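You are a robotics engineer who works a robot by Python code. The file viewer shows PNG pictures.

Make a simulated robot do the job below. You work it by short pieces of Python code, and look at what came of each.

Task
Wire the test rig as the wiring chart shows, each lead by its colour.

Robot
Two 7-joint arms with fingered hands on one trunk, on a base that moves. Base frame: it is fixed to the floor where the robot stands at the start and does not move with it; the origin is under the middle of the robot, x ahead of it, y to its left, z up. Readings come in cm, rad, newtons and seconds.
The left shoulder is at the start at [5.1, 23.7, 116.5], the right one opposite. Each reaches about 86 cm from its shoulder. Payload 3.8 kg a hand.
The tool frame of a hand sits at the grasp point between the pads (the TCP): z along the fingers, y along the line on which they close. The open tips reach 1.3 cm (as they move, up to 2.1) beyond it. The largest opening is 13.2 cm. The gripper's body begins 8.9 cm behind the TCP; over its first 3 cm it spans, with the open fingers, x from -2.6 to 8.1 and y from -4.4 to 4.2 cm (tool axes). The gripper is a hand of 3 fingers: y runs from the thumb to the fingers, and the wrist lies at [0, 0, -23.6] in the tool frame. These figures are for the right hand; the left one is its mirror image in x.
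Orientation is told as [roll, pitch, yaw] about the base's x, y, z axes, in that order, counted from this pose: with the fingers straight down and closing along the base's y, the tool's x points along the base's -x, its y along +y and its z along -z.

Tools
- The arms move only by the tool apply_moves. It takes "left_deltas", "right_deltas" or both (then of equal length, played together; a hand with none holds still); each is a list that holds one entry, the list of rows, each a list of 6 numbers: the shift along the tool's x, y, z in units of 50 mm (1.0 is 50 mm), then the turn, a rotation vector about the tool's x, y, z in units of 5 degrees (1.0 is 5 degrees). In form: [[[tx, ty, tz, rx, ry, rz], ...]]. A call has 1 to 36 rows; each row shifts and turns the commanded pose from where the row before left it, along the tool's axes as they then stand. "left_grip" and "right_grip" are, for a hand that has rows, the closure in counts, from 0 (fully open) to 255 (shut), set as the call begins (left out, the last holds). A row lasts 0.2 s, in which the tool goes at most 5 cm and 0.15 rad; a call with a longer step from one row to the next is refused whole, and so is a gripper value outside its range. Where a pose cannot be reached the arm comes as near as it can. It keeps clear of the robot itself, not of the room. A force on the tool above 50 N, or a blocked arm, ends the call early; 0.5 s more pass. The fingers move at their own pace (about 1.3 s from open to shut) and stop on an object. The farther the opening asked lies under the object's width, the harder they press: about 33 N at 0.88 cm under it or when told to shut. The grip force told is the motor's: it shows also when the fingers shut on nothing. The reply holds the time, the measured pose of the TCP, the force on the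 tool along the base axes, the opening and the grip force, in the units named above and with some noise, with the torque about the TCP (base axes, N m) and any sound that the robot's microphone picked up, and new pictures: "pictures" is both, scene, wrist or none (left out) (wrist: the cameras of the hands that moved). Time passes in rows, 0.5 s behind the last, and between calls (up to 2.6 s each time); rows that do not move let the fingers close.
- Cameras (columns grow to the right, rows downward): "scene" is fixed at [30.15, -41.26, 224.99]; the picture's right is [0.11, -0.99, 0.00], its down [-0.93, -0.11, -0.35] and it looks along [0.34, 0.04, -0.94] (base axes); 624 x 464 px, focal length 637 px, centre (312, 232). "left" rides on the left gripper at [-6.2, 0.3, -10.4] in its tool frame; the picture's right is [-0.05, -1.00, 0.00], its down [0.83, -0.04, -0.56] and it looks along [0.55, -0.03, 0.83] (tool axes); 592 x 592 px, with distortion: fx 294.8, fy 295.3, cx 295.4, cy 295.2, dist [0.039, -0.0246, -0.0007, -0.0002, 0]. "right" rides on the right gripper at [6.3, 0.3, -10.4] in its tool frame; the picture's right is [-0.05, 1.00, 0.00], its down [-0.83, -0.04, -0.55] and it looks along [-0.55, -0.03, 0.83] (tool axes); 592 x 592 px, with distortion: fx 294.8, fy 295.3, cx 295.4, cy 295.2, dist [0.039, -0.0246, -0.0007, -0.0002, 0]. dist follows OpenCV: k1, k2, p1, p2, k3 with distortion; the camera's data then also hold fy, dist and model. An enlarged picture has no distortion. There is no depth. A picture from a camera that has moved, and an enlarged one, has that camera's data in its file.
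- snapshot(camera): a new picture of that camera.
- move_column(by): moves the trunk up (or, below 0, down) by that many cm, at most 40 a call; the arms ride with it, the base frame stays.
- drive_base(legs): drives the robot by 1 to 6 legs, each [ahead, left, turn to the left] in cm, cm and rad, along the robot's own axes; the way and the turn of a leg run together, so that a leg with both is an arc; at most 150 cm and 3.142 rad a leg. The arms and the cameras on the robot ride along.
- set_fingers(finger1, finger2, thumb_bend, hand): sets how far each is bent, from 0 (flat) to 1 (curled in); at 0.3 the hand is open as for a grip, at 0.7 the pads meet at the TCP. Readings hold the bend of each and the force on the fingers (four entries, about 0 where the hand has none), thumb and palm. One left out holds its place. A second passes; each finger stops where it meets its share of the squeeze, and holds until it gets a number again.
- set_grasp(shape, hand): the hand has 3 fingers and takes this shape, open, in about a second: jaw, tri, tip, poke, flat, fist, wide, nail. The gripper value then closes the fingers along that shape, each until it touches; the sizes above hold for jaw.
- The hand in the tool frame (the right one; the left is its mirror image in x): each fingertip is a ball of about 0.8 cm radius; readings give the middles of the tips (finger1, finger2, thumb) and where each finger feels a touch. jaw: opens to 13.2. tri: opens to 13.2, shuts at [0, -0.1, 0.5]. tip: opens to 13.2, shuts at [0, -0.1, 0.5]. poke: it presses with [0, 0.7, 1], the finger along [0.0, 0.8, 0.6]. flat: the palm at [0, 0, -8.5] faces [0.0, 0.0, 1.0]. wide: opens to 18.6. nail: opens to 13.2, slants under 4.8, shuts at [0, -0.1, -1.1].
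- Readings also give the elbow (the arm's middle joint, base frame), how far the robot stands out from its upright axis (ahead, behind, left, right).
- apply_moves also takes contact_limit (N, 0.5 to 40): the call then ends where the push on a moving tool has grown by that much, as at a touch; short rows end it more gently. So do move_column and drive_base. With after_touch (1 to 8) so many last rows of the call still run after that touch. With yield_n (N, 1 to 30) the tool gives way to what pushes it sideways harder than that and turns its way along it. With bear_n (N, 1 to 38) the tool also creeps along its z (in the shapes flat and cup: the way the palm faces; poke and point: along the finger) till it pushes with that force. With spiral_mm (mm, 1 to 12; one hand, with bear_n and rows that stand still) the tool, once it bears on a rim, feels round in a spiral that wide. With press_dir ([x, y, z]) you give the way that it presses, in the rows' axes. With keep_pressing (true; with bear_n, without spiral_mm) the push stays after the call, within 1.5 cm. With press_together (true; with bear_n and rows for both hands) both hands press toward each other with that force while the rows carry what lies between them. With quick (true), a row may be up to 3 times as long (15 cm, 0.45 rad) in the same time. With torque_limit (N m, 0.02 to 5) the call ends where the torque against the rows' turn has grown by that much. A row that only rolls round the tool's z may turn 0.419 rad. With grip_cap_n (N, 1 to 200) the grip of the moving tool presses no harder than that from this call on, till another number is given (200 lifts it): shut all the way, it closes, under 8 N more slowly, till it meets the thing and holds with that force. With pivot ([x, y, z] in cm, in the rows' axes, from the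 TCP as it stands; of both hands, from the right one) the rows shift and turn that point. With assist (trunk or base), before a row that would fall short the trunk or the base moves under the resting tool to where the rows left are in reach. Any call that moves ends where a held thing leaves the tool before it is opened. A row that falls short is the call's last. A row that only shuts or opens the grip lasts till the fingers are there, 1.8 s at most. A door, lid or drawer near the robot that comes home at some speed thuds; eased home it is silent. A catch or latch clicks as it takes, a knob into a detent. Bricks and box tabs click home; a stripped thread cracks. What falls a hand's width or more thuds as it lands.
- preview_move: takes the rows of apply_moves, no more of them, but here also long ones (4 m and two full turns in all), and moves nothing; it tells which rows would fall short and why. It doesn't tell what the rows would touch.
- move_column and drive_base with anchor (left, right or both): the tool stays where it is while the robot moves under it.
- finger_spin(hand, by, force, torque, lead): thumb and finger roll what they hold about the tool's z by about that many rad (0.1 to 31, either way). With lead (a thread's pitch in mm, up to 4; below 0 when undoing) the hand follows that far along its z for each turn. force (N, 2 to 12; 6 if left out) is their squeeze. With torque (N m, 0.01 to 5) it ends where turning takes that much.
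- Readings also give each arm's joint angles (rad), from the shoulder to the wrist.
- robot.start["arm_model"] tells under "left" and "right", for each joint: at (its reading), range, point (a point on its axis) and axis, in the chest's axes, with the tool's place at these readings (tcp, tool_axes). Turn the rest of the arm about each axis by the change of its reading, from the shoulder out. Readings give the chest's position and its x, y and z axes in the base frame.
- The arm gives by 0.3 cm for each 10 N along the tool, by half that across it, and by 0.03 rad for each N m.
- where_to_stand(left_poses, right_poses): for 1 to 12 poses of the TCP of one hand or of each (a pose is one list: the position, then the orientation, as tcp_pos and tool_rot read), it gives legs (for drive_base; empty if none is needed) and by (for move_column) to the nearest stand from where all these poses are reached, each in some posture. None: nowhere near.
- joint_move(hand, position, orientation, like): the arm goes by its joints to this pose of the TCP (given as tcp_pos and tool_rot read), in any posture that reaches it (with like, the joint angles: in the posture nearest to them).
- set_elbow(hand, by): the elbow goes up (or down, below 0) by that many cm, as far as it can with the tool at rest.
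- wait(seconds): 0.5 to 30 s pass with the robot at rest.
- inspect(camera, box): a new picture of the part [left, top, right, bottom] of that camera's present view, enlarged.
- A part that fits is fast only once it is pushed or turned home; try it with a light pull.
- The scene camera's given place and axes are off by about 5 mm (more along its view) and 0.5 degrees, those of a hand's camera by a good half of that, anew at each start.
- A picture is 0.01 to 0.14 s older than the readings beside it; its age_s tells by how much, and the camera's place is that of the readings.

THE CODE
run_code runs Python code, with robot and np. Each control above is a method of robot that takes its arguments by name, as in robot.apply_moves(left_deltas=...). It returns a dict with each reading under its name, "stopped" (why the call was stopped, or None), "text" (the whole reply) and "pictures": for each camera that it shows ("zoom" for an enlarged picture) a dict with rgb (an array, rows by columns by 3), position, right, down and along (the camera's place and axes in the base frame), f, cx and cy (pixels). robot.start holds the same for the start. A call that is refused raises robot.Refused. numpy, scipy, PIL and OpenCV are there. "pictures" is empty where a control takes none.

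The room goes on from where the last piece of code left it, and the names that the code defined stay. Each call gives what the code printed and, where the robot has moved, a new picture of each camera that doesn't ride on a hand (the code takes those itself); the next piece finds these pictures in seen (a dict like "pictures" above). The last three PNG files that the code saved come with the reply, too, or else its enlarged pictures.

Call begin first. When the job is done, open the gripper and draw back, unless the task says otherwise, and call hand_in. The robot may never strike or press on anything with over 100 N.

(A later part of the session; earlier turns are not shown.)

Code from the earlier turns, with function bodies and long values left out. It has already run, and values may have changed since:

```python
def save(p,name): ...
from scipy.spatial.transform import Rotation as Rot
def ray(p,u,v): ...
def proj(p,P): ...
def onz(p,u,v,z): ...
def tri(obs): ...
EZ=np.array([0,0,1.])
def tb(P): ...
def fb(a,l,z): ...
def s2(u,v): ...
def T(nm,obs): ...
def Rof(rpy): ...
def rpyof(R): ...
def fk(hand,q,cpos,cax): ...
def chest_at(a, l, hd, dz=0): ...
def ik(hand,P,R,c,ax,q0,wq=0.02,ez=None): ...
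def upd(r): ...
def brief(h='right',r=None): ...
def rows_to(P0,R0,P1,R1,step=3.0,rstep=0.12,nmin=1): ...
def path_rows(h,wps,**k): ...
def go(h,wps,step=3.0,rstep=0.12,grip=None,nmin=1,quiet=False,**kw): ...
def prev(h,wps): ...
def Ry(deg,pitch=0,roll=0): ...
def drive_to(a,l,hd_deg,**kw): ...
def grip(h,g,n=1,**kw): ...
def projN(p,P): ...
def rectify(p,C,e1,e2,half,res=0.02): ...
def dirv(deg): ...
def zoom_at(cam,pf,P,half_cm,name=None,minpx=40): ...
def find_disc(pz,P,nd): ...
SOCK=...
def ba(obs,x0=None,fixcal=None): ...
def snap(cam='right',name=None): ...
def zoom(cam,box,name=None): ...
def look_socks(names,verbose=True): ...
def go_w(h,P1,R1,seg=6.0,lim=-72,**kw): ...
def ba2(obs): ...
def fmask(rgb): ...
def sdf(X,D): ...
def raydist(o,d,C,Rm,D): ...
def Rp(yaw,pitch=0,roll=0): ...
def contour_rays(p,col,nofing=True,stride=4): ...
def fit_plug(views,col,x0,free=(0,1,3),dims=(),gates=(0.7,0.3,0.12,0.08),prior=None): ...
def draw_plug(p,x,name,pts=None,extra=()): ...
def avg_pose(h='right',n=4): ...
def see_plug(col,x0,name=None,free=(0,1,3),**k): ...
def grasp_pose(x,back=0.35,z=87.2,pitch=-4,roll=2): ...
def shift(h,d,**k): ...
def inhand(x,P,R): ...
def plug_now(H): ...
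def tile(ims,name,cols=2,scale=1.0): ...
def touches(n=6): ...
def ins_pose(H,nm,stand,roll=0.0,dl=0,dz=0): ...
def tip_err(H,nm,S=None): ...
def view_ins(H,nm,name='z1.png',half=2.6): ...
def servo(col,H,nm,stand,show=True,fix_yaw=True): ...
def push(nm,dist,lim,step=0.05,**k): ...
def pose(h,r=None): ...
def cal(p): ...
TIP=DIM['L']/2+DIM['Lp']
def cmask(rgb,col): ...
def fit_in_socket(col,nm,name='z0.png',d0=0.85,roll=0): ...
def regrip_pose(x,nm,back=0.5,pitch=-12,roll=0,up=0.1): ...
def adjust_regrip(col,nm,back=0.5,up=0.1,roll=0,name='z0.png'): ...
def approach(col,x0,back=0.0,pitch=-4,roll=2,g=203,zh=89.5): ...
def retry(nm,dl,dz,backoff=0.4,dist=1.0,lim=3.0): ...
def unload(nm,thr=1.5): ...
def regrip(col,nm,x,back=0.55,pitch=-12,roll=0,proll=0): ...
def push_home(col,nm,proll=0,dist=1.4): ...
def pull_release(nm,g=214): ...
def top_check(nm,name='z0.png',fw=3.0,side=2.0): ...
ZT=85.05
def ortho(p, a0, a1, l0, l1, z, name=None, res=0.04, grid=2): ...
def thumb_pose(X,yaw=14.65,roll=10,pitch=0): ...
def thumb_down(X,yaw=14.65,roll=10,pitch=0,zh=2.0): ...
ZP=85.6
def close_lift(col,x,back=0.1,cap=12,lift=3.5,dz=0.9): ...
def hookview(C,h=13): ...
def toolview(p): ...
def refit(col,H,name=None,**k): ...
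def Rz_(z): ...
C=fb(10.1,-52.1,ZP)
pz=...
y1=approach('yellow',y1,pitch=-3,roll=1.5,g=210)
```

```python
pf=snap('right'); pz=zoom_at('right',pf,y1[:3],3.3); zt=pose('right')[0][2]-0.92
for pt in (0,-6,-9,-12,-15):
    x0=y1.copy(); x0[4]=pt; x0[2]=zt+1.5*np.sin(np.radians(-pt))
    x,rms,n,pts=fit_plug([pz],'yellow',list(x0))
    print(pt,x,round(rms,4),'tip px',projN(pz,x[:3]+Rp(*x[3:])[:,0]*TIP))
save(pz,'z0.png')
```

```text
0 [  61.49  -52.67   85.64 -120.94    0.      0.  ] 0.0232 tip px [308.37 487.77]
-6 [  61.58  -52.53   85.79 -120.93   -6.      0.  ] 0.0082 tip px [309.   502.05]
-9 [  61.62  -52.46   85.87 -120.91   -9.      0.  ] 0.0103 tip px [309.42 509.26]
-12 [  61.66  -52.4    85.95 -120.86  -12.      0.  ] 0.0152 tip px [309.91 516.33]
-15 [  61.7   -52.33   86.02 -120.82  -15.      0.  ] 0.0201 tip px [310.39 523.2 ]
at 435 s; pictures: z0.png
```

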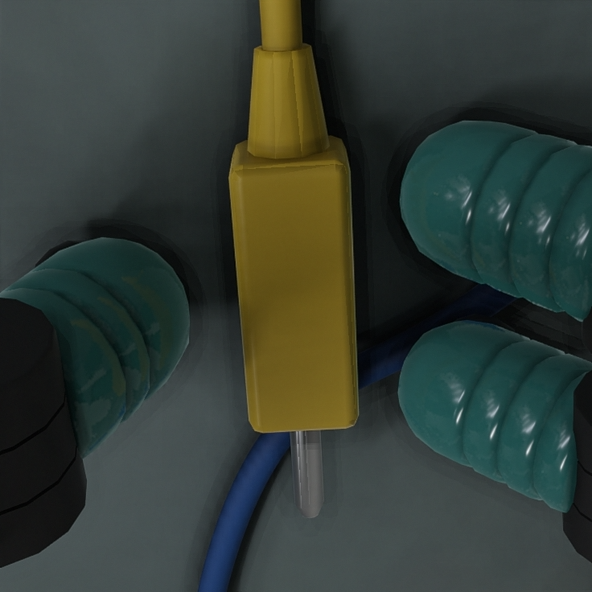

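```python
y1=np.array([61.61,-52.47,85.85,-120.9,-8.5,0])
P,R=grasp_pose(y1,0.05,87.1,-10.5,1.3); go('right',[(P,R)],step=0.3,rstep=0.05,quiet=True)
r=shift('right',[0,0,-0.8],step=0.08,contact_limit=2.2); print(r.get('right_touch'),r['right_finger forces'])
H=close_lift('yellow',y1,back=0.1,cap=11,dz=pose('right')[0][2]-85.83)
```

```text
t=438.4 right tcp [ 61.57 -52.42  86.59] tb [ 10.13 -51.87  86.59] rpy [   1.66  -10.49 -121.07] F [0.1 1.  0. ] gap 2.33 gf 0.1 elb [-11.77 -60.75 121.97] q [ 1.54  1.48 -1.62  1.78  1.6  -1.32  1.39] STOP: stopped in row 7 (right hand): the force on the tool changed by as much as was asked; the commanded pose now lies on the row's line, as far along as the tool got
None [0.1, 0.0, 0.1, 0.0, 0.1, 0.0]
plug [  61.62  -52.49   85.83 -120.94   -8.5     0.  ] tb [ 10.16 -51.95  85.83] rms 0.008 [197]
c [ 0.11 -0.    0.74]
grip 255 gap 0.67 gf 11.0 tips [[1.26, 1.22, 0.49], [-1.18, 1.12, 0.54], [0.01, -1.31, 0.36]] bend [0.68, 0.68, 0.68] ff [5.8, 5.0, 0.0, 0.0, 10.1, 0.0] None
tips [[1.26, 1.22, 0.49], [-1.18, 1.12, 0.54], [0.01, -1.28, 0.38]] touch [[1.15, 0.55, 0.72], [-1.2, 0.6, 0.56], [0.06, -0.64, 0.4]] F [ 0.45 -0.1   1.6 ] [6.0, 4.9, 0.1, 0.0, 10.0, 0.0] gap 0.67
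plug [  61.64  -52.79   85.84 -120.34   -8.5     0.  ] tb [ 10.11 -52.24  85.84] rms 0.018 [123]
held [-0.19 -0.1   0.9 ] axis [-1.    0.01  0.03]
t=442.9 right tcp [ 61.74 -52.26  90.13] tb [ 10.34 -51.76  90.13] rpy [   1.78  -10.31 -121.07] F [ 0.7  0.  -0.6] gap 0.69 gf 10.8 elb [-12.77 -61.17 122.45] q [ 1.62  1.55 -1.56  1.82  1.64 -1.42  1.38] STOP: None
tips [[1.16, 1.09, 0.47], [-1.18, 1.12, 0.54], [0.01, -1.27, 0.39]] touch [[1.13, 0.6, 0.5], [-1.19, 0.6, 0.5], [0.01, -0.58, 0.38]] F [ 0.1  -0.35 -0.55] [5.6, 5.0, 0.0, 0.1, 10.7, 0.1] gap 0.69
held [-0.2  -0.11  0.9 ] axis [-1.    0.01  0.03] rms 0.016 [126]
at 444 s; pictures: scene, z0.png, z1.png
```

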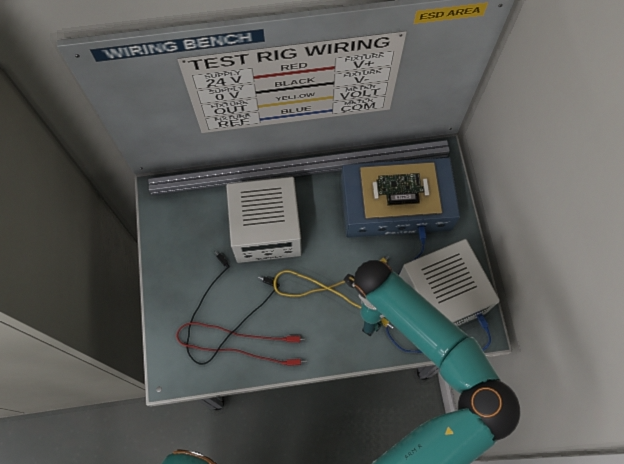

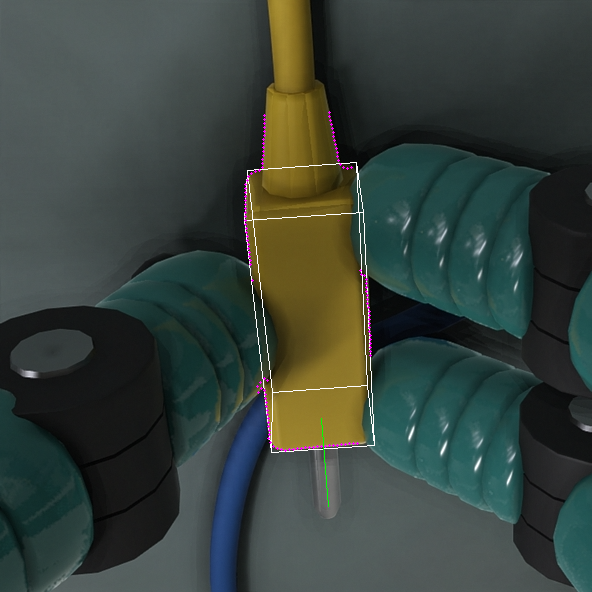

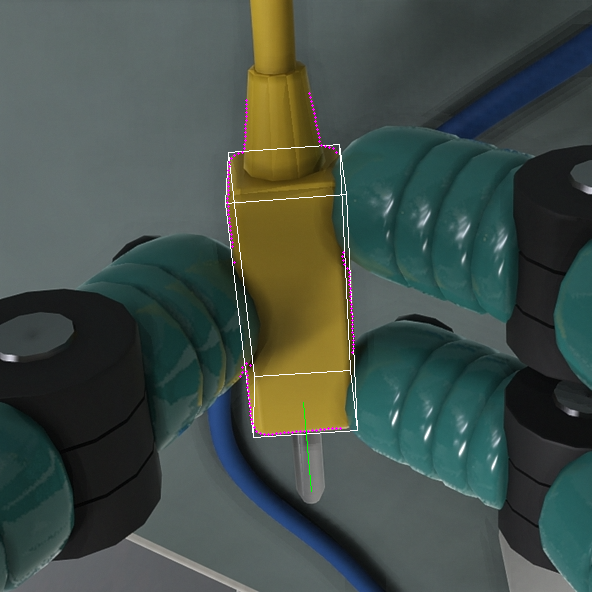

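```python
P=fb(8.5,-48,88.2)
go('right',[(fb(9,-49,90),Ry(-85,0,1.3)),(P,Ry(-80,0,1.3))],step=1.0,quiet=True)
r=shift('right',[0,0,-2.0],step=0.12,contact_limit=2.5); x=plug_now(H)
grip('right',203,n=2)
shift('right',[0,0,2.5],step=0.8,quiet=True); upd(robot.wait(seconds=0.5))
y1,pz=see_plug('yellow',[x[0],x[1],ZP,x[3],0,0],gates=(1.0,0.6,0.3,0.12,0.08))
y1=approach('yellow',y1,pitch=-3.5,roll=1.5,g=207,zh=89)
```

```text
t=450.1 right tcp [ 59.09 -49.15  86.35] tb [  8.56 -48.08  86.35] rpy [  0.92  -0.11 -79.81] F [0.5 0.  0.7] gap 0.7 gf 11.2 elb [-15.1  -62.64 122.01] q [ 1.52  1.62 -1.57  1.99  1.6  -1.14  0.74] STOP: stopped in row 17 (right hand): the force on the tool changed by as much as was asked; the commanded pose now lies on the row's line, as far along as the tool got
grip 203 gap 2.44 gf 6.9 tips [[1.19, 1.53, 0.29], [-1.15, 1.51, 0.32], [-0.01, -1.7, 0.1]] bend [0.67, 0.67, 0.63] ff [0.3, 0.0, 0.0, 0.1, 0.2, 0.0] None
plug [  58.64  -50.24   85.6  -127.5     0.      0.  ] tb [  7.84 -49.01  85.6 ] rms 0.024 [138]
None
plug [  58.51  -50.07   85.6  -132.11    0.      0.  ] tb [  7.77 -48.82  85.6 ] rms 0.017 [203]
None
t=459.6 right tcp [ 58.51 -50.05  86.46] tb [  7.77 -48.8   86.46] rpy [   1.72   -3.21 -132.12] F [-0.2  0.4  0. ] gap 2.54 gf 0.1 elb [-14.47 -62.32 122.26] q [ 1.6   1.63 -1.62  2.01  1.6  -1.21  1.68] STOP: stopped in row 10 (right hand): the force on the tool changed by as much as was asked; the commanded pose now lies on the row's line, as far along as the tool got
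None [0.0, 0.0, 0.0, 0.1, 0.1, 0.0]
plug [  58.35  -50.19   85.6  -132.04    0.      0.  ] tb [  7.59 -48.89  85.6 ] rms 0.024 [189]
in tool [-0.08 -0.03  0.88] yaw off 0.06753014833992665
at 460 s; pictures: scene, z0.png, z1.png
```

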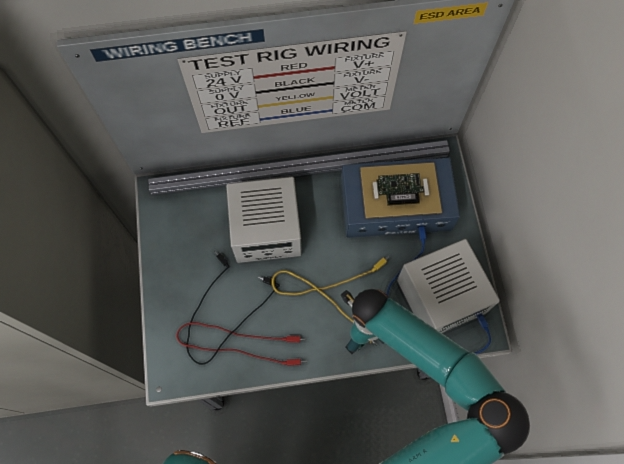

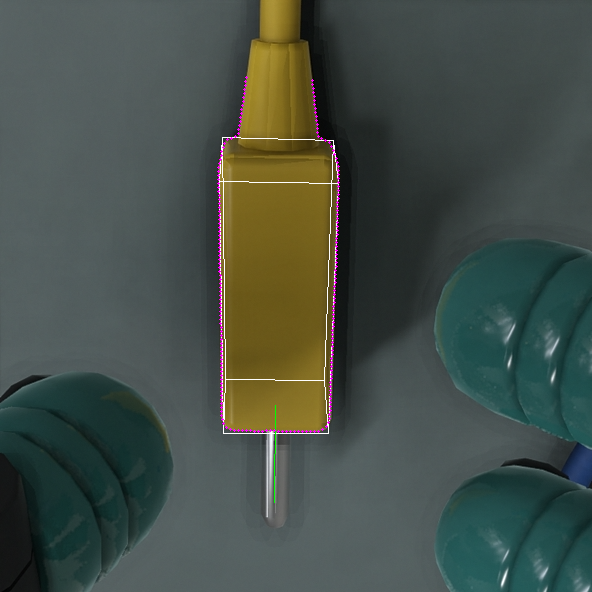

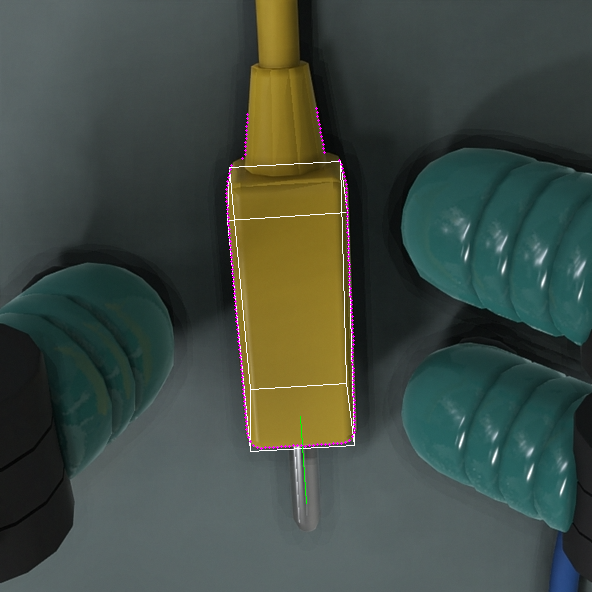

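```python
def pitch_scan(col,x1,pts=(0,-5,-8,-11,-14),zt=None,name='z0.png'):
    pf=snap('right'); pz=zoom_at('right',pf,x1[:3],3.3); out=[]
    for pt in pts:
        x0=x1.copy(); x0[4]=pt; x0[2]=ZP+1.5*np.sin(np.radians(-pt))
        x,rms,n,_=fit_plug([pz],col,list(x0)); out.append(x)
        print(pt,x,round(rms,4),'tip px',projN(pz,x[:3]+Rp(*x[3:])[:,0]*TIP),'rear top px',projN(pz,x[:3]+Rp(*x[3:])@np.array([-1.47,0,0.57])))
    save(pz,name); return out
out=pitch_scan('yellow',y1)
```

```text
0 [  58.36  -50.18   85.6  -132.03    0.      0.  ] 0.0247 tip px [307.61 489.7 ] rear top px [289.28 201.75]
-5 [  58.46  -50.07   85.73 -132.07   -5.      0.  ] 0.012 tip px [308.1  500.93] rear top px [288.33 183.69]
-8 [  58.51  -50.02   85.81 -132.1    -8.      0.  ] 0.0083 tip px [308.4  508.38] rear top px [287.94 174.76]
-11 [  58.56  -49.96   85.89 -132.1   -11.      0.  ] 0.0113 tip px [308.82 515.51] rear top px [287.44 166.08]
-14 [  58.61  -49.91   85.96 -132.1   -14.      0.  ] 0.0166 tip px [309.22 522.6 ] rear top px [286.96 158.13]
at 460 s; pictures: z0.png
```

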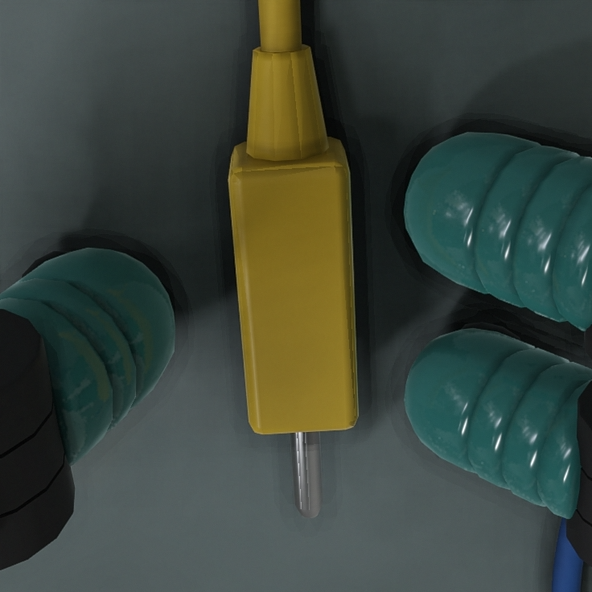

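```python
y1=(out[2]+out[3])/2
P,R=grasp_pose(y1,0.0,87.15,-13.5,1.3); go('right',[(P,R)],step=0.3,rstep=0.05,quiet=True)
r=shift('right',[0,0,-0.9],step=0.08,contact_limit=2.5); print(r.get('right_touch'),r['right_finger forces'])
H=close_lift('yellow',y1,back=0.08,cap=11,dz=pose('right')[0][2]-85.83)
def tipinfo(H,name='z0.png'):
    pf=snap('right'); x=plug_now(H); pz=zoom_at('right',pf,x[:3],3.3); save(pz,name)
    print('tip px',projN(pz,x[:3]+Rp(*x[3:])[:,0]*TIP),'rear top px',projN(pz,x[:3]+Rp(*x[3:])@np.array([-1.47,0,0.57]))); return pz
tipinfo(H);
```

```text
t=463.3 right tcp [ 58.55 -49.72  86.68] tb [  7.89 -48.49  86.68] rpy [   1.15  -13.81 -131.95] F [-1.7  1.   0.4] gap 2.56 gf 0.1 elb [-10.57 -60.36 121.07] q [ 1.64  1.49 -1.62  1.89  1.65 -1.41  1.68] STOP: stopped in row 10 (right hand): the force on the tool changed by as much as was asked; the commanded pose now lies on the row's line, as far along as the tool got
[[1.58, 1.89, 1.42], None, None] [0.9, 0.0, 0.0, 0.0, 0.0, 0.1]
plug [  58.55  -49.96   85.83 -132.07   -9.5     0.  ] tb [  7.83 -48.73  85.83] rms 0.009 [195]
c [-0.03  0.07  0.92]
grip 255 gap 0.95 gf 11.8 tips [[1.22, 1.22, 0.5], [-1.19, 1.11, 0.48], [-0.04, -1.35, 0.4]] bend [0.68, 0.68, 0.67] ff [3.6, 3.4, 0.0, 0.0, 6.7, 0.0] None
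tips [[1.22, 1.22, 0.5], [-1.19, 1.11, 0.48], [-0.1, -1.34, 0.23]] touch [[1.15, 0.62, 0.55], [-1.08, 0.52, 0.44], [-0.01, -0.7, 0.37]] F [-0.15 -0.25  0.35] [5.1, 4.3, 0.1, 0.0, 8.9, 0.0] gap 0.95
plug [  58.47  -49.87   85.89 -133.76   -9.5     0.  ] tb [  7.77 -48.62  85.89] rms 0.014 [118]
held [-0.04 -0.15  0.9 ] axis [-1.   -0.03  0.07]
t=467.5 right tcp [ 58.62 -49.76  90.32] tb [  7.95 -48.55  90.32] rpy [   1.2   -13.69 -132.07] F [ 0.4 -0.1  0.3] gap 0.81 gf 8.1 elb [-11.36 -60.64 122.32] q [ 1.69  1.53 -1.58  1.9   1.7  -1.49  1.67] STOP: None
tips [[1.22, 1.22, 0.5], [-1.19, 1.11, 0.48], [0.02, -1.31, 0.45]] touch [[1.2, 0.62, 0.46], [-1.04, 0.48, 0.48], [0.02, -0.76, 0.39]] F [-0.1  -0.15  0.35] [3.3, 3.2, 0.0, 0.0, 6.5, 0.0] gap 0.81
held [-0.01 -0.16  0.9 ] axis [-1.   -0.04  0.07] rms 0.015 [128]
tip px [300.28 487.92] rear top px [292.5  203.13]
at 468 s; pictures: scene, z1.png, z0.png
```

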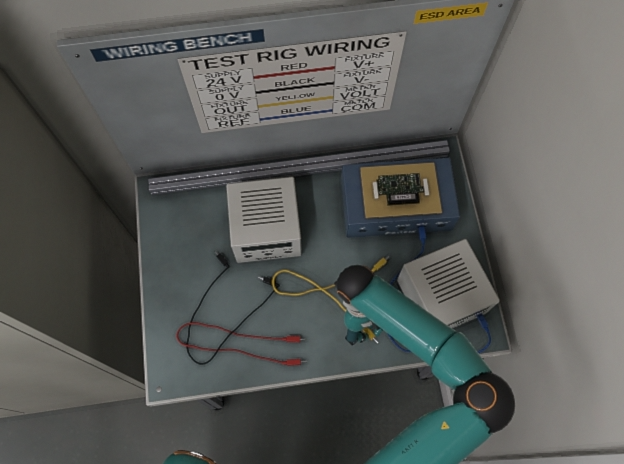

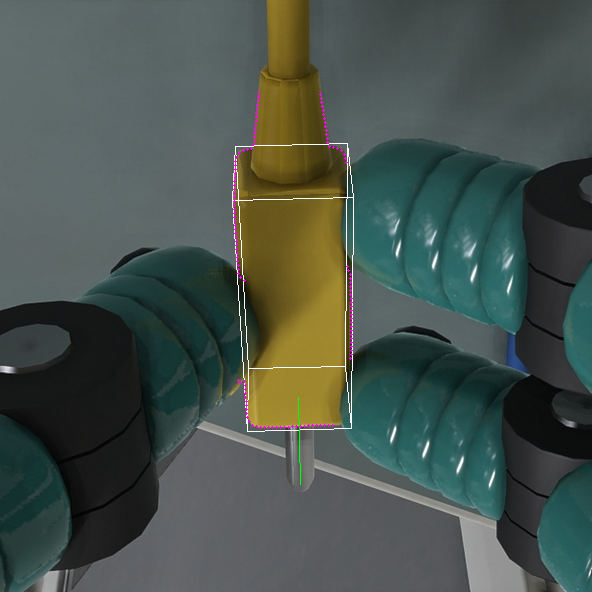

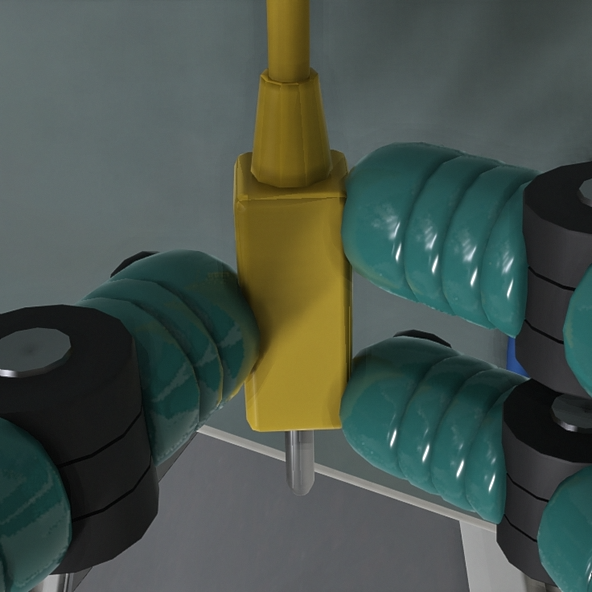

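```python
def repitch(H,dp):
    return dict(c=H['c'].copy(),R=H['R']@Rot.from_euler('y',dp,degrees=True).as_matrix())
H=repitch(H,-1.5)
grip('right',255,n=1,grip_cap_n=13)
P,R=ins_pose(H,'VOLT',1.3,roll=-5)
ok=go_w('right',fb(3,-52,94),Ry(-70,-3,0),step=2,seg=15)
ok=ok and go_w('right',fb(-1,-60,94),Ry(-10,-3,-2),step=2,seg=15)
ok=ok and go_w('right',P-1.0*dirv(29.73)+[0,0,3.5],R,step=1.5,seg=15)
if ok:
    H=refit('yellow',H); P,R=ins_pose(H,'VOLT',1.3,roll=-5)
    go('right',[(P,R)],step=0.6,contact_limit=3); upd(robot.wait(seconds=0.5))
    H=refit('yellow',H); Q=look_socks(['VOLT']); tipinfo(H); pz=view_ins(H,'VOLT'); save(snap(),'r.png'); touches(1)
```

```text
grip 255 gap 0.84 gf 9.0 tips [[1.22, 1.22, 0.5], [-1.19, 1.11, 0.48], [0.02, -1.31, 0.45]] bend [0.68, 0.68, 0.67] ff [3.6, 3.5, 0.0, 0.0, 7.1, 0.0] None
t=471.3 right tcp [ 54.53 -54.35  94.09] tb [  2.83 -51.96  94.09] rpy [  0.11  -2.75 -69.96] F [-0.2 -0.7 -1.1] gap 0.86 gf 8.7 elb [-23.64 -63.69 125.26] q [ 1.62  1.93 -1.48  2.17  1.71 -1.32  0.47] STOP: None
t=473.4 right tcp [ 52.97 -63.18  93.98] tb [ -0.91 -60.1   93.98] rpy [ -2.01  -2.92 -10.31] F [0.2 0.6 0. ] gap 0.87 gf 9.0 elb [-29.8  -62.73 126.47] q [ 1.6   2.14 -1.57  2.1   1.73 -1.24 -0.87] STOP: None
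t=475.5 right tcp [ 58.47 -71.58  93.58] tb [  2.29 -69.62  93.58] rpy [-3.72 -2.35 31.97] F [0.  0.7 0.4] gap 0.87 gf 8.9 elb [-27.37 -63.49 125.98] q [ 1.53  2.03 -1.62  1.71  1.83 -1.17 -1.93] STOP: None
held [-0.01 -0.14  0.9 ] axis [-1.   -0.04  0.05] rms 0.019 [131]
t=477.4 right tcp [ 59.57 -71.23  90.3 ] tb [  3.44 -69.56  90.3 ] rpy [-3.21 -2.41 32.2 ] F [ 0.1  0.2 -0.5] gap 0.87 gf 9.4 elb [-24.81 -63.88 125.37] q [ 1.49  1.96 -1.66  1.67  1.84 -1.08 -1.94] STOP: None
held [-0.02 -0.14  0.9 ] axis [-1.   -0.04  0.05] rms 0.018 [131]
   VOLT [ 63.3  -69.25  89.3 ] d [ 0.03 -0.04  0.06] 0.911 0.007
tip px [301.42 490.75] rear top px [294.14 198.98]
tip px [290.55 275.42] sock px [302.87 364.48] err [-1.15 -0.09  0.08] 0.33457172357537956 0.027016028266294782
tips [[1.22, 1.22, 0.5], [-1.19, 1.11, 0.48], [0.02, -1.31, 0.45]] touch [[1.22, 0.56, 0.52], [-1.04, 0.51, 0.59], [-0.04, -0.68, 0.42]] F [ 0.3 -1.1  0.4] [4.2, 4.2, 0.0, 0.1, 8.3, 0.0] gap 0.87
at 478 s; pictures: scene, z0.png, z1.png, r.png
```

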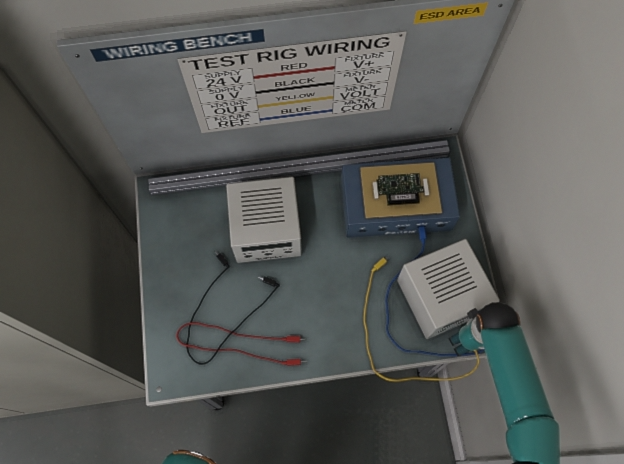

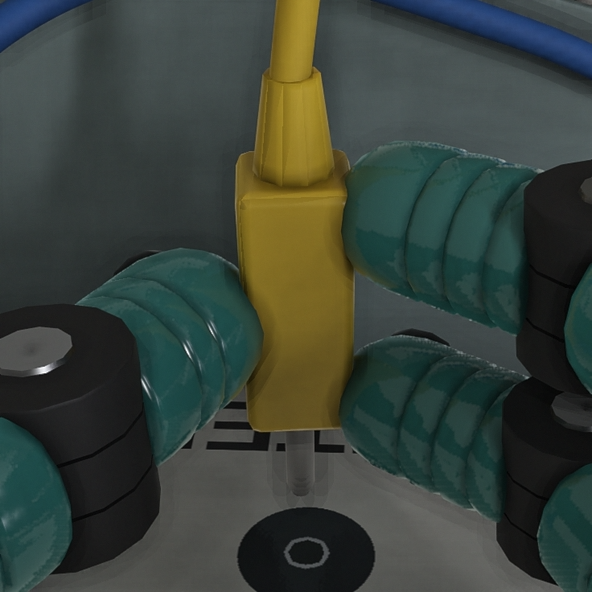

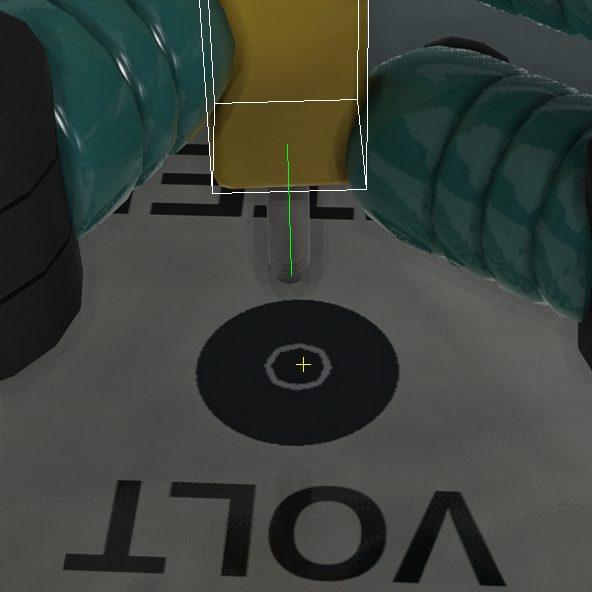

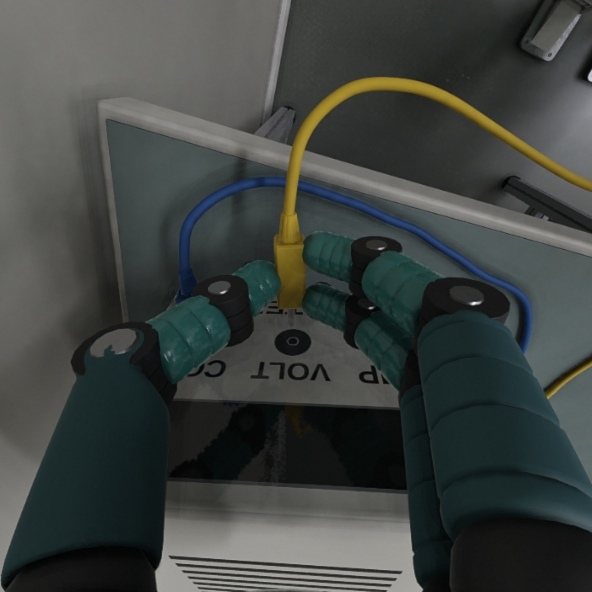

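```python
def align_push(nm,Q,dz=0.0,dist=1.1):
    e,ey,ep=tip_err(H,nm,Q); print(e); nd=SOCK[nm][1]
    shift('right',(-0.5-e[0])*dirv(nd)-e[1]*dirv(nd+90)+(dz-e[2])*EZ,step=0.3,contact_limit=3,quiet=True)
    view_ins(H,nm,'z0.png')
    r=push(nm,dist,3.0)
    view_ins(H,nm,'z1.png'); print(r.get('right_touch'))
align_push('VOLT',Q['VOLT'],dz=-0.04)
```

```text
[-1.25 -0.03  0.1 ]
tip px [295.89 299.91] sock px [296.18 340.58] err [-0.38 -0.   -0.11] 0.39681203382495767 0.004893636024994149
moved 0.85 F(n,l,z) [-1.31 -0.29 -1.4 ] ff [5.8, 5.0, 0.0, 0.1, 11.2, 0.0] gap 0.82 stopped in row 22 (right hand): the forc []
tip px [295.91 339.74] sock px [297.93 302.55] err [ 0.43 -0.02  0.01] 0.28999313076389654 -0.010941929593444177
[[1.26, 0.52, 0.45], [-1.13, 0.37, 0.47], [0.02, -0.72, 0.43]]
at 485 s; pictures: scene, z0.png, z1.png
```

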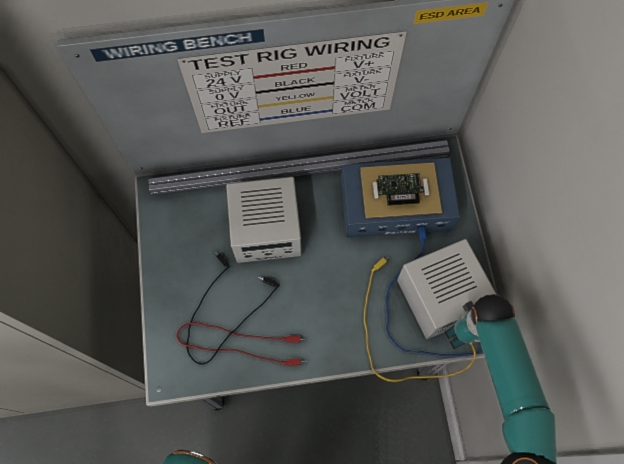

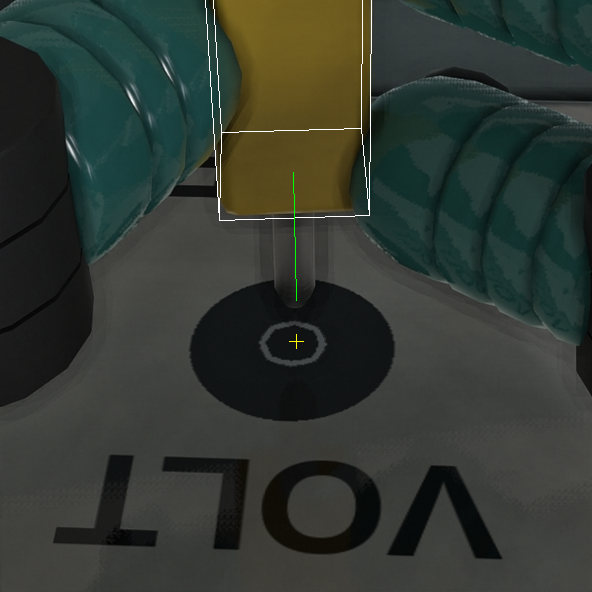

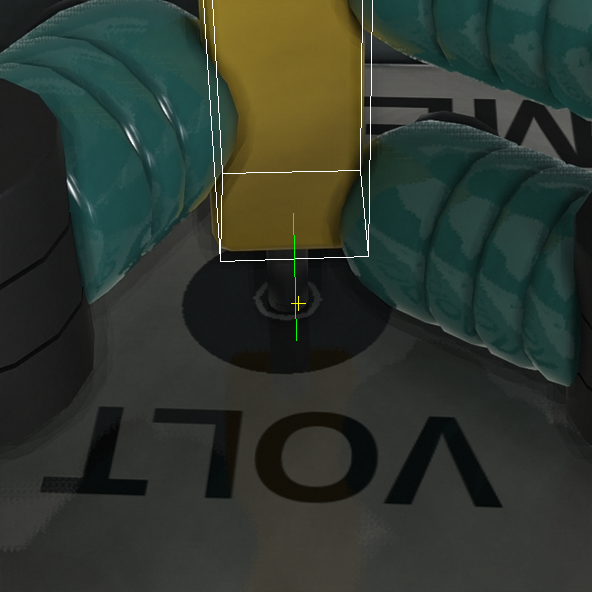

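```python
def stage1(col,nm,proll,dist=0.75,g=217):
    r=push(nm,dist,7.0); print(r.get('right_touch')); e=tip_err(H,nm)[0]; print('depth by model',e)
    if e[0]<0.58: return None
    unload(nm)
    grip('right',g,n=2)
    x,pz=fit_in_socket(col,nm,'z0.png',roll=proll,d0=0.75); P,R=pose('right'); print(R.T@(x[:3]-P)); save(pz,'z1.png'); return x
x=stage1('yellow','VOLT',-5)
```

```text
moved 0.52 F(n,l,z) [-6.51 -1.92 -0.3 ] ff [6.4, 4.8, 0.1, 0.1, 12.6, 0.0] gap 0.91  []
[[1.2, 0.54, 0.5], [-1.1, 0.43, 0.41], [-0.03, -0.77, 0.39]]
depth by model [ 0.94  0.09 -0.19]
unloaded F -1.4
grip 217 gap 1.83 gf 0.2 tips [[1.26, 1.71, 0.48], [-1.32, 1.64, 0.57], [-0.07, -1.79, 0.46]] bend [0.64, 0.64, 0.65] ff [0.1, 0.1, 0.1, 0.0, 0.0, 0.1] None
plug [ 61.31 -70.28  89.25  28.47   0.    -5.  ] tb [  5.36 -69.08  89.25] rms 0.015 [196]
depth 0.68 lat 0.04 yaw -1.3
[ 0.19 -0.22  0.81]
at 492 s; pictures: scene, z0.png, z1.png
```

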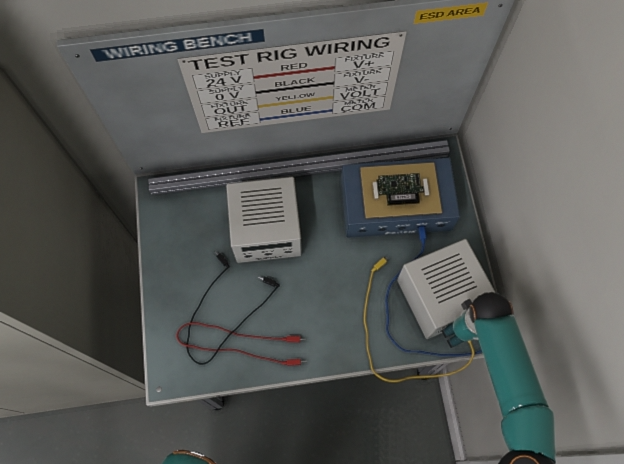

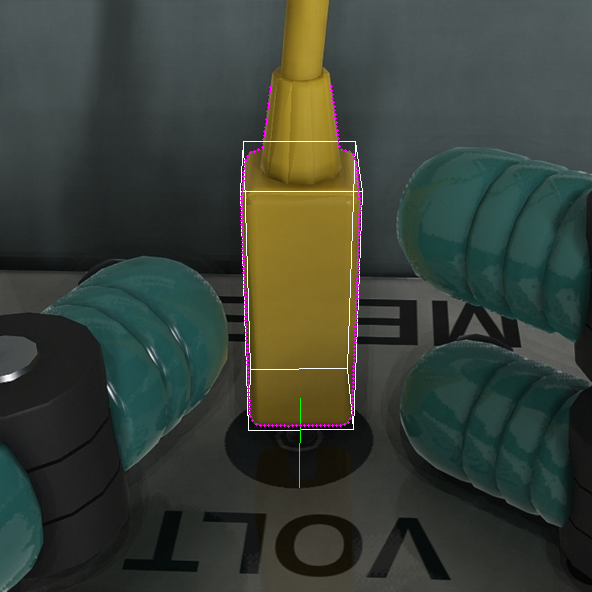

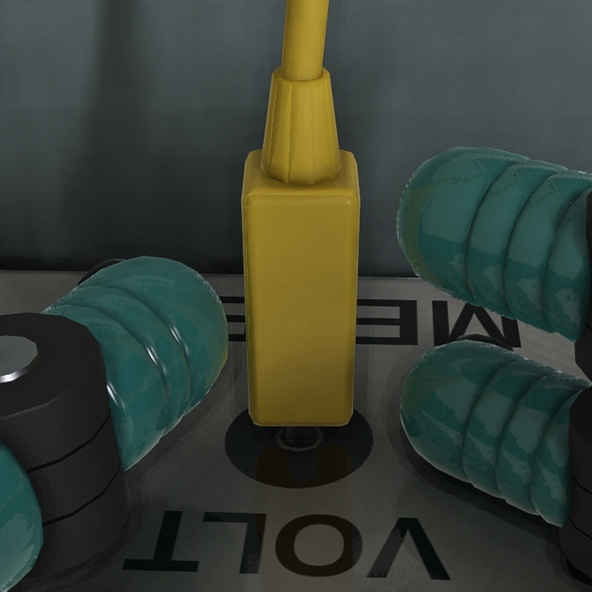

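```python
if regrip('yellow','VOLT',x,back=0.55,pitch=-11,roll=-4,proll=-5):
    r=push_home('yellow','VOLT',-5)
```

```text
None
plug [ 61.46 -70.26  89.25  28.49   0.    -5.  ] tb [  5.51 -69.1   89.25] rms 0.012 [177]
depth 0.82 lat -0.01 yaw -1.2
adj [ 0.18  0.07 -0.1 ]
plug [ 61.38 -70.29  89.25  28.45   0.    -5.  ] tb [  5.43 -69.11  89.25] rms 0.013 [179]
depth 0.74 lat -0.0 yaw -1.3
adj [-0.01 -0.04  0.04]
grip 255 gap 0.87 gf 13.6 tips [[1.12, 1.17, 0.46], [-1.19, 1.16, 0.51], [0.01, -1.23, 0.47]] bend [0.68, 0.68, 0.68] ff [6.7, 5.3, 0.0, 0.0, 12.6, 0.1] None
[[1.13, 0.8, 0.53], [-1.08, 0.56, 0.44], [0.03, -0.58, 0.46]] [0.6, 0.1, 0.4]
moved 0.65 F(n,l,z) [-10.01   1.23   0.4 ] ff [6.6, 8.7, 0.0, 0.0, 12.8, 0.0] gap 0.89  ['heard: snap']
[[1.12, 0.56, 0.51], [-1.27, 0.83, 0.45], [-0.03, -0.44, 0.37]]
plug [ 61.95 -69.95  89.25  29.63   0.    -5.  ] tb [  6.07 -68.92  89.25] rms 0.012 [107]
depth 1.4 lat 0.01 yaw -0.1
at 500 s; pictures: scene, z0.png, z1.png
```

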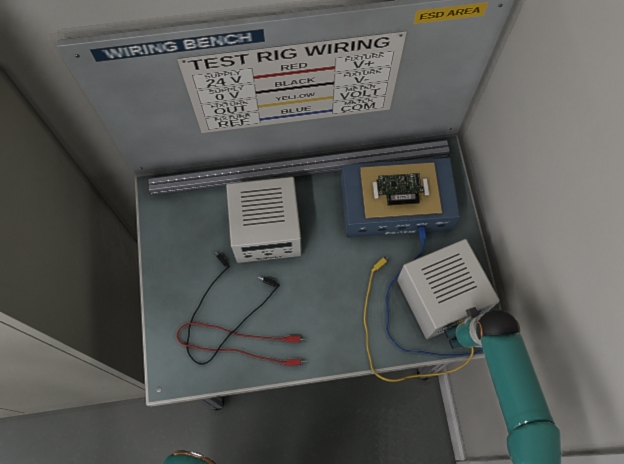

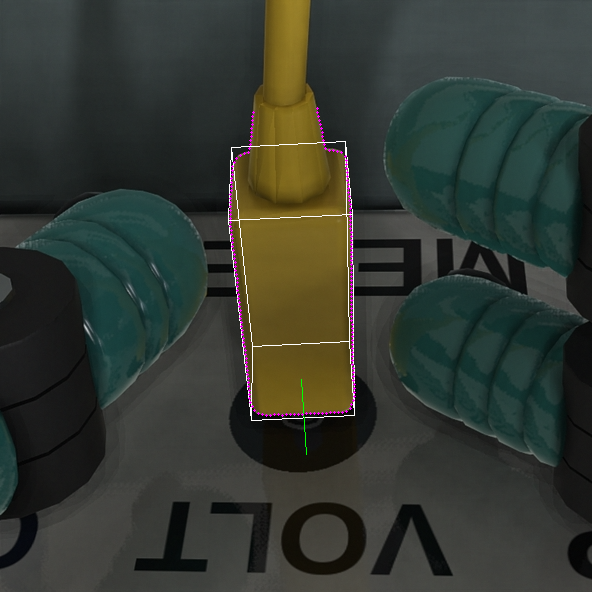

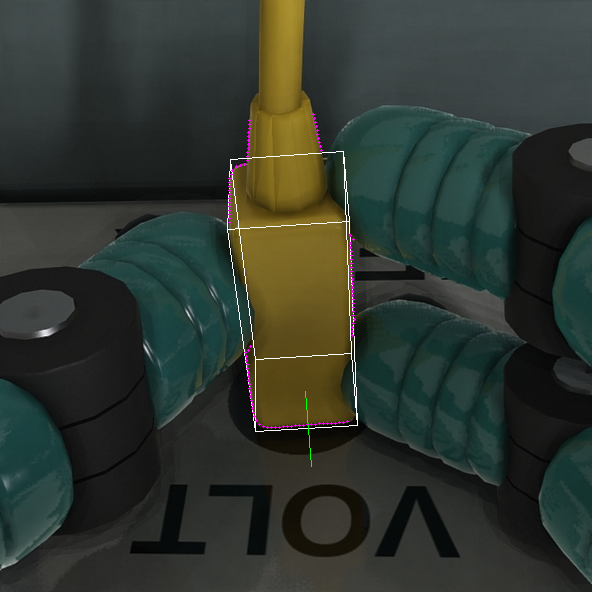

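```python
r=pull_release('VOLT',g=216)
if not r['stopped']:
    top_check('VOLT',fw=2.5,side=0.0)
    go_w('right',fb(12,-52,104),Ry(0),seg=15)
    drive_to(-26,-14,8)
    go_w('right',fb(22,-50,98),Ry(-45,-3,1.5),seg=15,grip=110); upd(robot.wait(seconds=0.5))
    p=snap('right'); pz=zoom('right',[170,80,430,340]); ortho(pz,12,34,-64,-42,ZT+0.55,'o.png')
```

```text
unloaded F 0.3
pull F 3.3 []
grip 216 gap 1.99 gf 0.0 tips [[1.2, 1.7, 0.53], [-1.15, 1.67, 0.45], [0.04, -1.87, 0.37]] bend [0.64, 0.65, 0.64] ff [0.1, 0.0, 0.1, 0.1, 0.0, 0.0] None
t=507.5 right tcp [ 61.14 -70.4   92.04] tb [  5.17 -69.16  92.04] rpy [ -4.24 -11.23  29.79] F [-0.6 -0.5  0.4] gap 2.0 gf 0.0 elb [-27.39 -63.48 125.92] q [ 1.46  2.02 -1.61  1.72  1.88 -0.96 -1.91] STOP: None
t=514.4 right tcp [ 65.37 -68.04 102.26] tb [  9.86 -67.94 102.26] rpy [ 0.17  0.11 29.68] F [-0.3 -0.3  0.2] gap 2.0 gf 0.2 elb [-19.51 -62.8  124.83] q [ 1.58  1.78 -1.33  1.37  1.84 -1.58 -1.9 ] STOP: None
t=517.0 right tcp [ 63.4  -52.11 103.91] tb [ 11.98 -52.03 103.91] rpy [-0.4  -0.11  0.  ] F [ 0.5  1.3 -0.2] gap 2.0 gf 0.0 elb [-16.08 -62.08 125.69] q [ 1.68  1.67 -1.28  1.74  1.83 -1.62 -0.88] STOP: None
base [-26.43 -13.74   0.  ] 7.849521793292279 None
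t=518.8 right tcp [ 66.37 -60.39 104.02] tb [ 12.76 -60.79 104.02] rpy [-0.23 -0.06 -4.7 ] F [ 0.  -0.2  0.4] gap 2.0 gf 0.0 elb [-16.12 -67.96 125.64] q [ 1.68  1.67 -1.28  1.74  1.83 -1.62 -0.88] STOP: None
t=518.8 left tcp [22.23 20.15 71.94] tb [-9.58 28.29 71.94] rpy [ -0.06  -0.11 108.23] F [-0.8  0.6  0.3] gap 2.87 gf 0.1 elb [-13.24  40.43 122.48] q [ 0.72  1.89 -1.78  2.36 -2.64  0.53  1.46] STOP: None
t=520.9 right tcp [ 72.52 -47.77  98.05] tb [ 21.9  -50.14  98.05] rpy [  1.43  -3.04 -45.03] F [ 0.  -0.8  0. ] gap 7.43 gf 0.1 elb [ -5.14 -63.84 122.63] q [ 1.7   1.3  -1.35  1.64  1.69 -1.5   0.07] STOP: None
at 521 s; pictures: scene, r.png, z0.png, o.png
```

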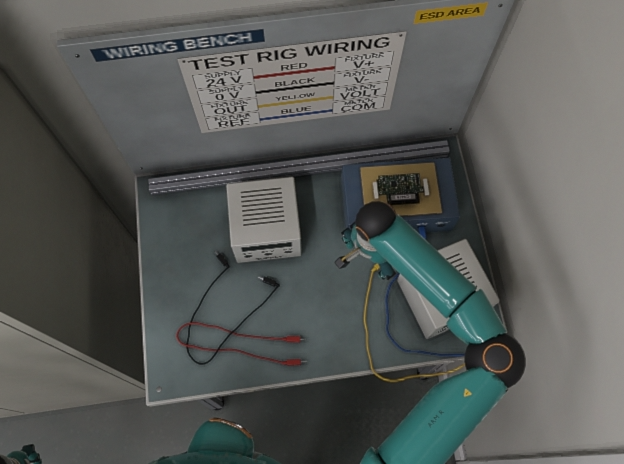

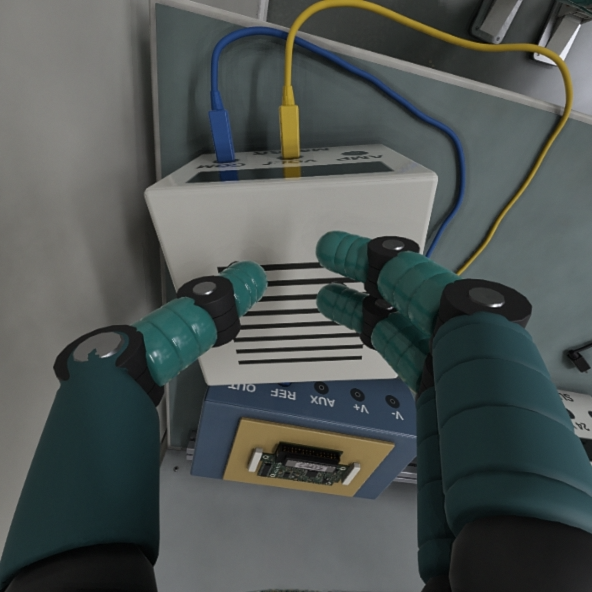

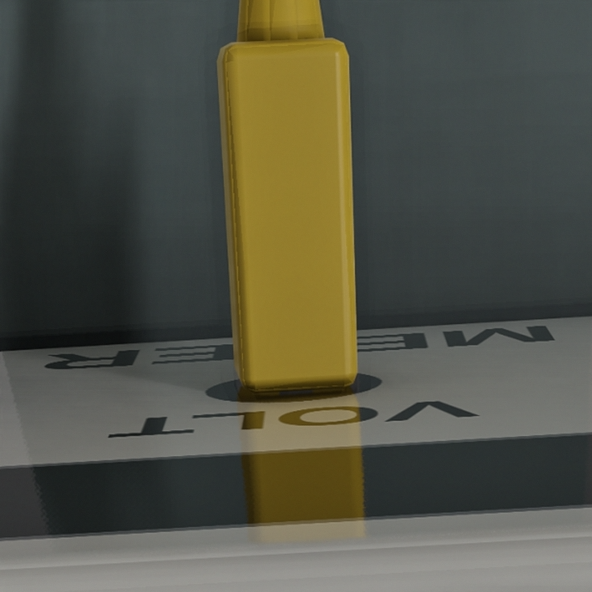

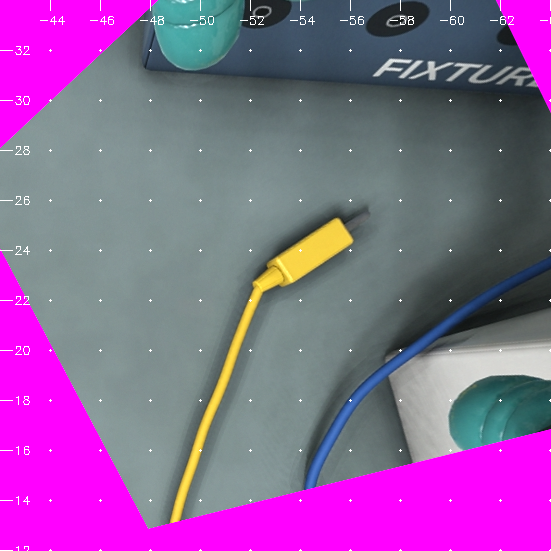

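```python
C=fb(24,-54.4,ZP)
go('right',[(C+[0,0,12.5],Ry(-56,-3,1.5))],grip=203,quiet=True)
go('right',[(C+[0,0,7.5],Ry(-56,-3,1.5))],step=1,contact_limit=3); upd(robot.wait(seconds=0.5))
y2,pz=see_plug('yellow',list(C)+[-42,0,0],'z0.png',free=(0,1,3,4,5),gates=(1.0,0.6,0.3,0.12,0.08),prior=np.array([0,0,0,0,.01,.01]))
xg=y2.copy(); xg[3]-=14
P,R=grasp_pose(xg,0.0,87.3,-3.5,1.5); r=go('right',[(P,R)],step=0.5,contact_limit=3)
r=shift('right',[0,0,-1.1],step=0.1,contact_limit=2.2); print(r.get('right_touch'),r['right_finger forces'])
y2,pz=see_plug('yellow',y2,'z1.png'); P,R=pose('right'); print(R.T@(y2[:3]-P)); save(snap(),'r.png')
```

```text
t=524.5 right tcp [ 75.68 -51.44  93.38] tb [ 24.03 -54.49  93.38] rpy [  1.32  -2.92 -56.04] F [-0.3 -0.5 -0.4] gap 2.58 gf 0.0 elb [ -4.96 -63.51 120.07] q [ 1.61  1.26 -1.36  1.48  1.64 -1.43  0.12] STOP: None
plug [ 75.57 -51.44  85.6  -42.29   3.47  -0.28] tb [ 23.92 -54.46  85.6 ] rms 0.008 [199]
t=528.0 right tcp [ 75.36 -51.25  87.27] tb [ 23.77 -54.22  87.27] rpy [  1.32  -3.78 -55.92] F [-0.4  0.1  0.7] gap 2.58 gf 0.0 elb [ -4.14 -63.57 117.62] q [ 1.52  1.22 -1.41  1.48  1.58 -1.31  0.15] STOP: None
t=530.4 right tcp [ 75.45 -51.27  86.57] tb [ 23.85 -54.27  86.57] rpy [  1.32  -3.78 -55.92] F [-0.5 -0.3  0.6] gap 2.63 gf 0.2 elb [ -3.99 -63.34 117.5 ] q [ 1.51  1.21 -1.41  1.47  1.57 -1.3   0.15] STOP: stopped in row 9 (right hand): the force on the tool changed by as much as was asked; the commanded pose now lies on the row's line, as far along as the tool got
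[[1.62, 2.12, 1.54], None, None] [0.6, 0.0, 0.0, 0.0, 0.0, 0.1]
plug [ 75.6  -51.5   85.6  -42.4    3.47  -0.28] tb [ 23.94 -54.52  85.6 ] rms 0.01 [183]
[-0.15 -0.09  0.99]
at 530 s; pictures: scene, z0.png, z1.png, r.png
```

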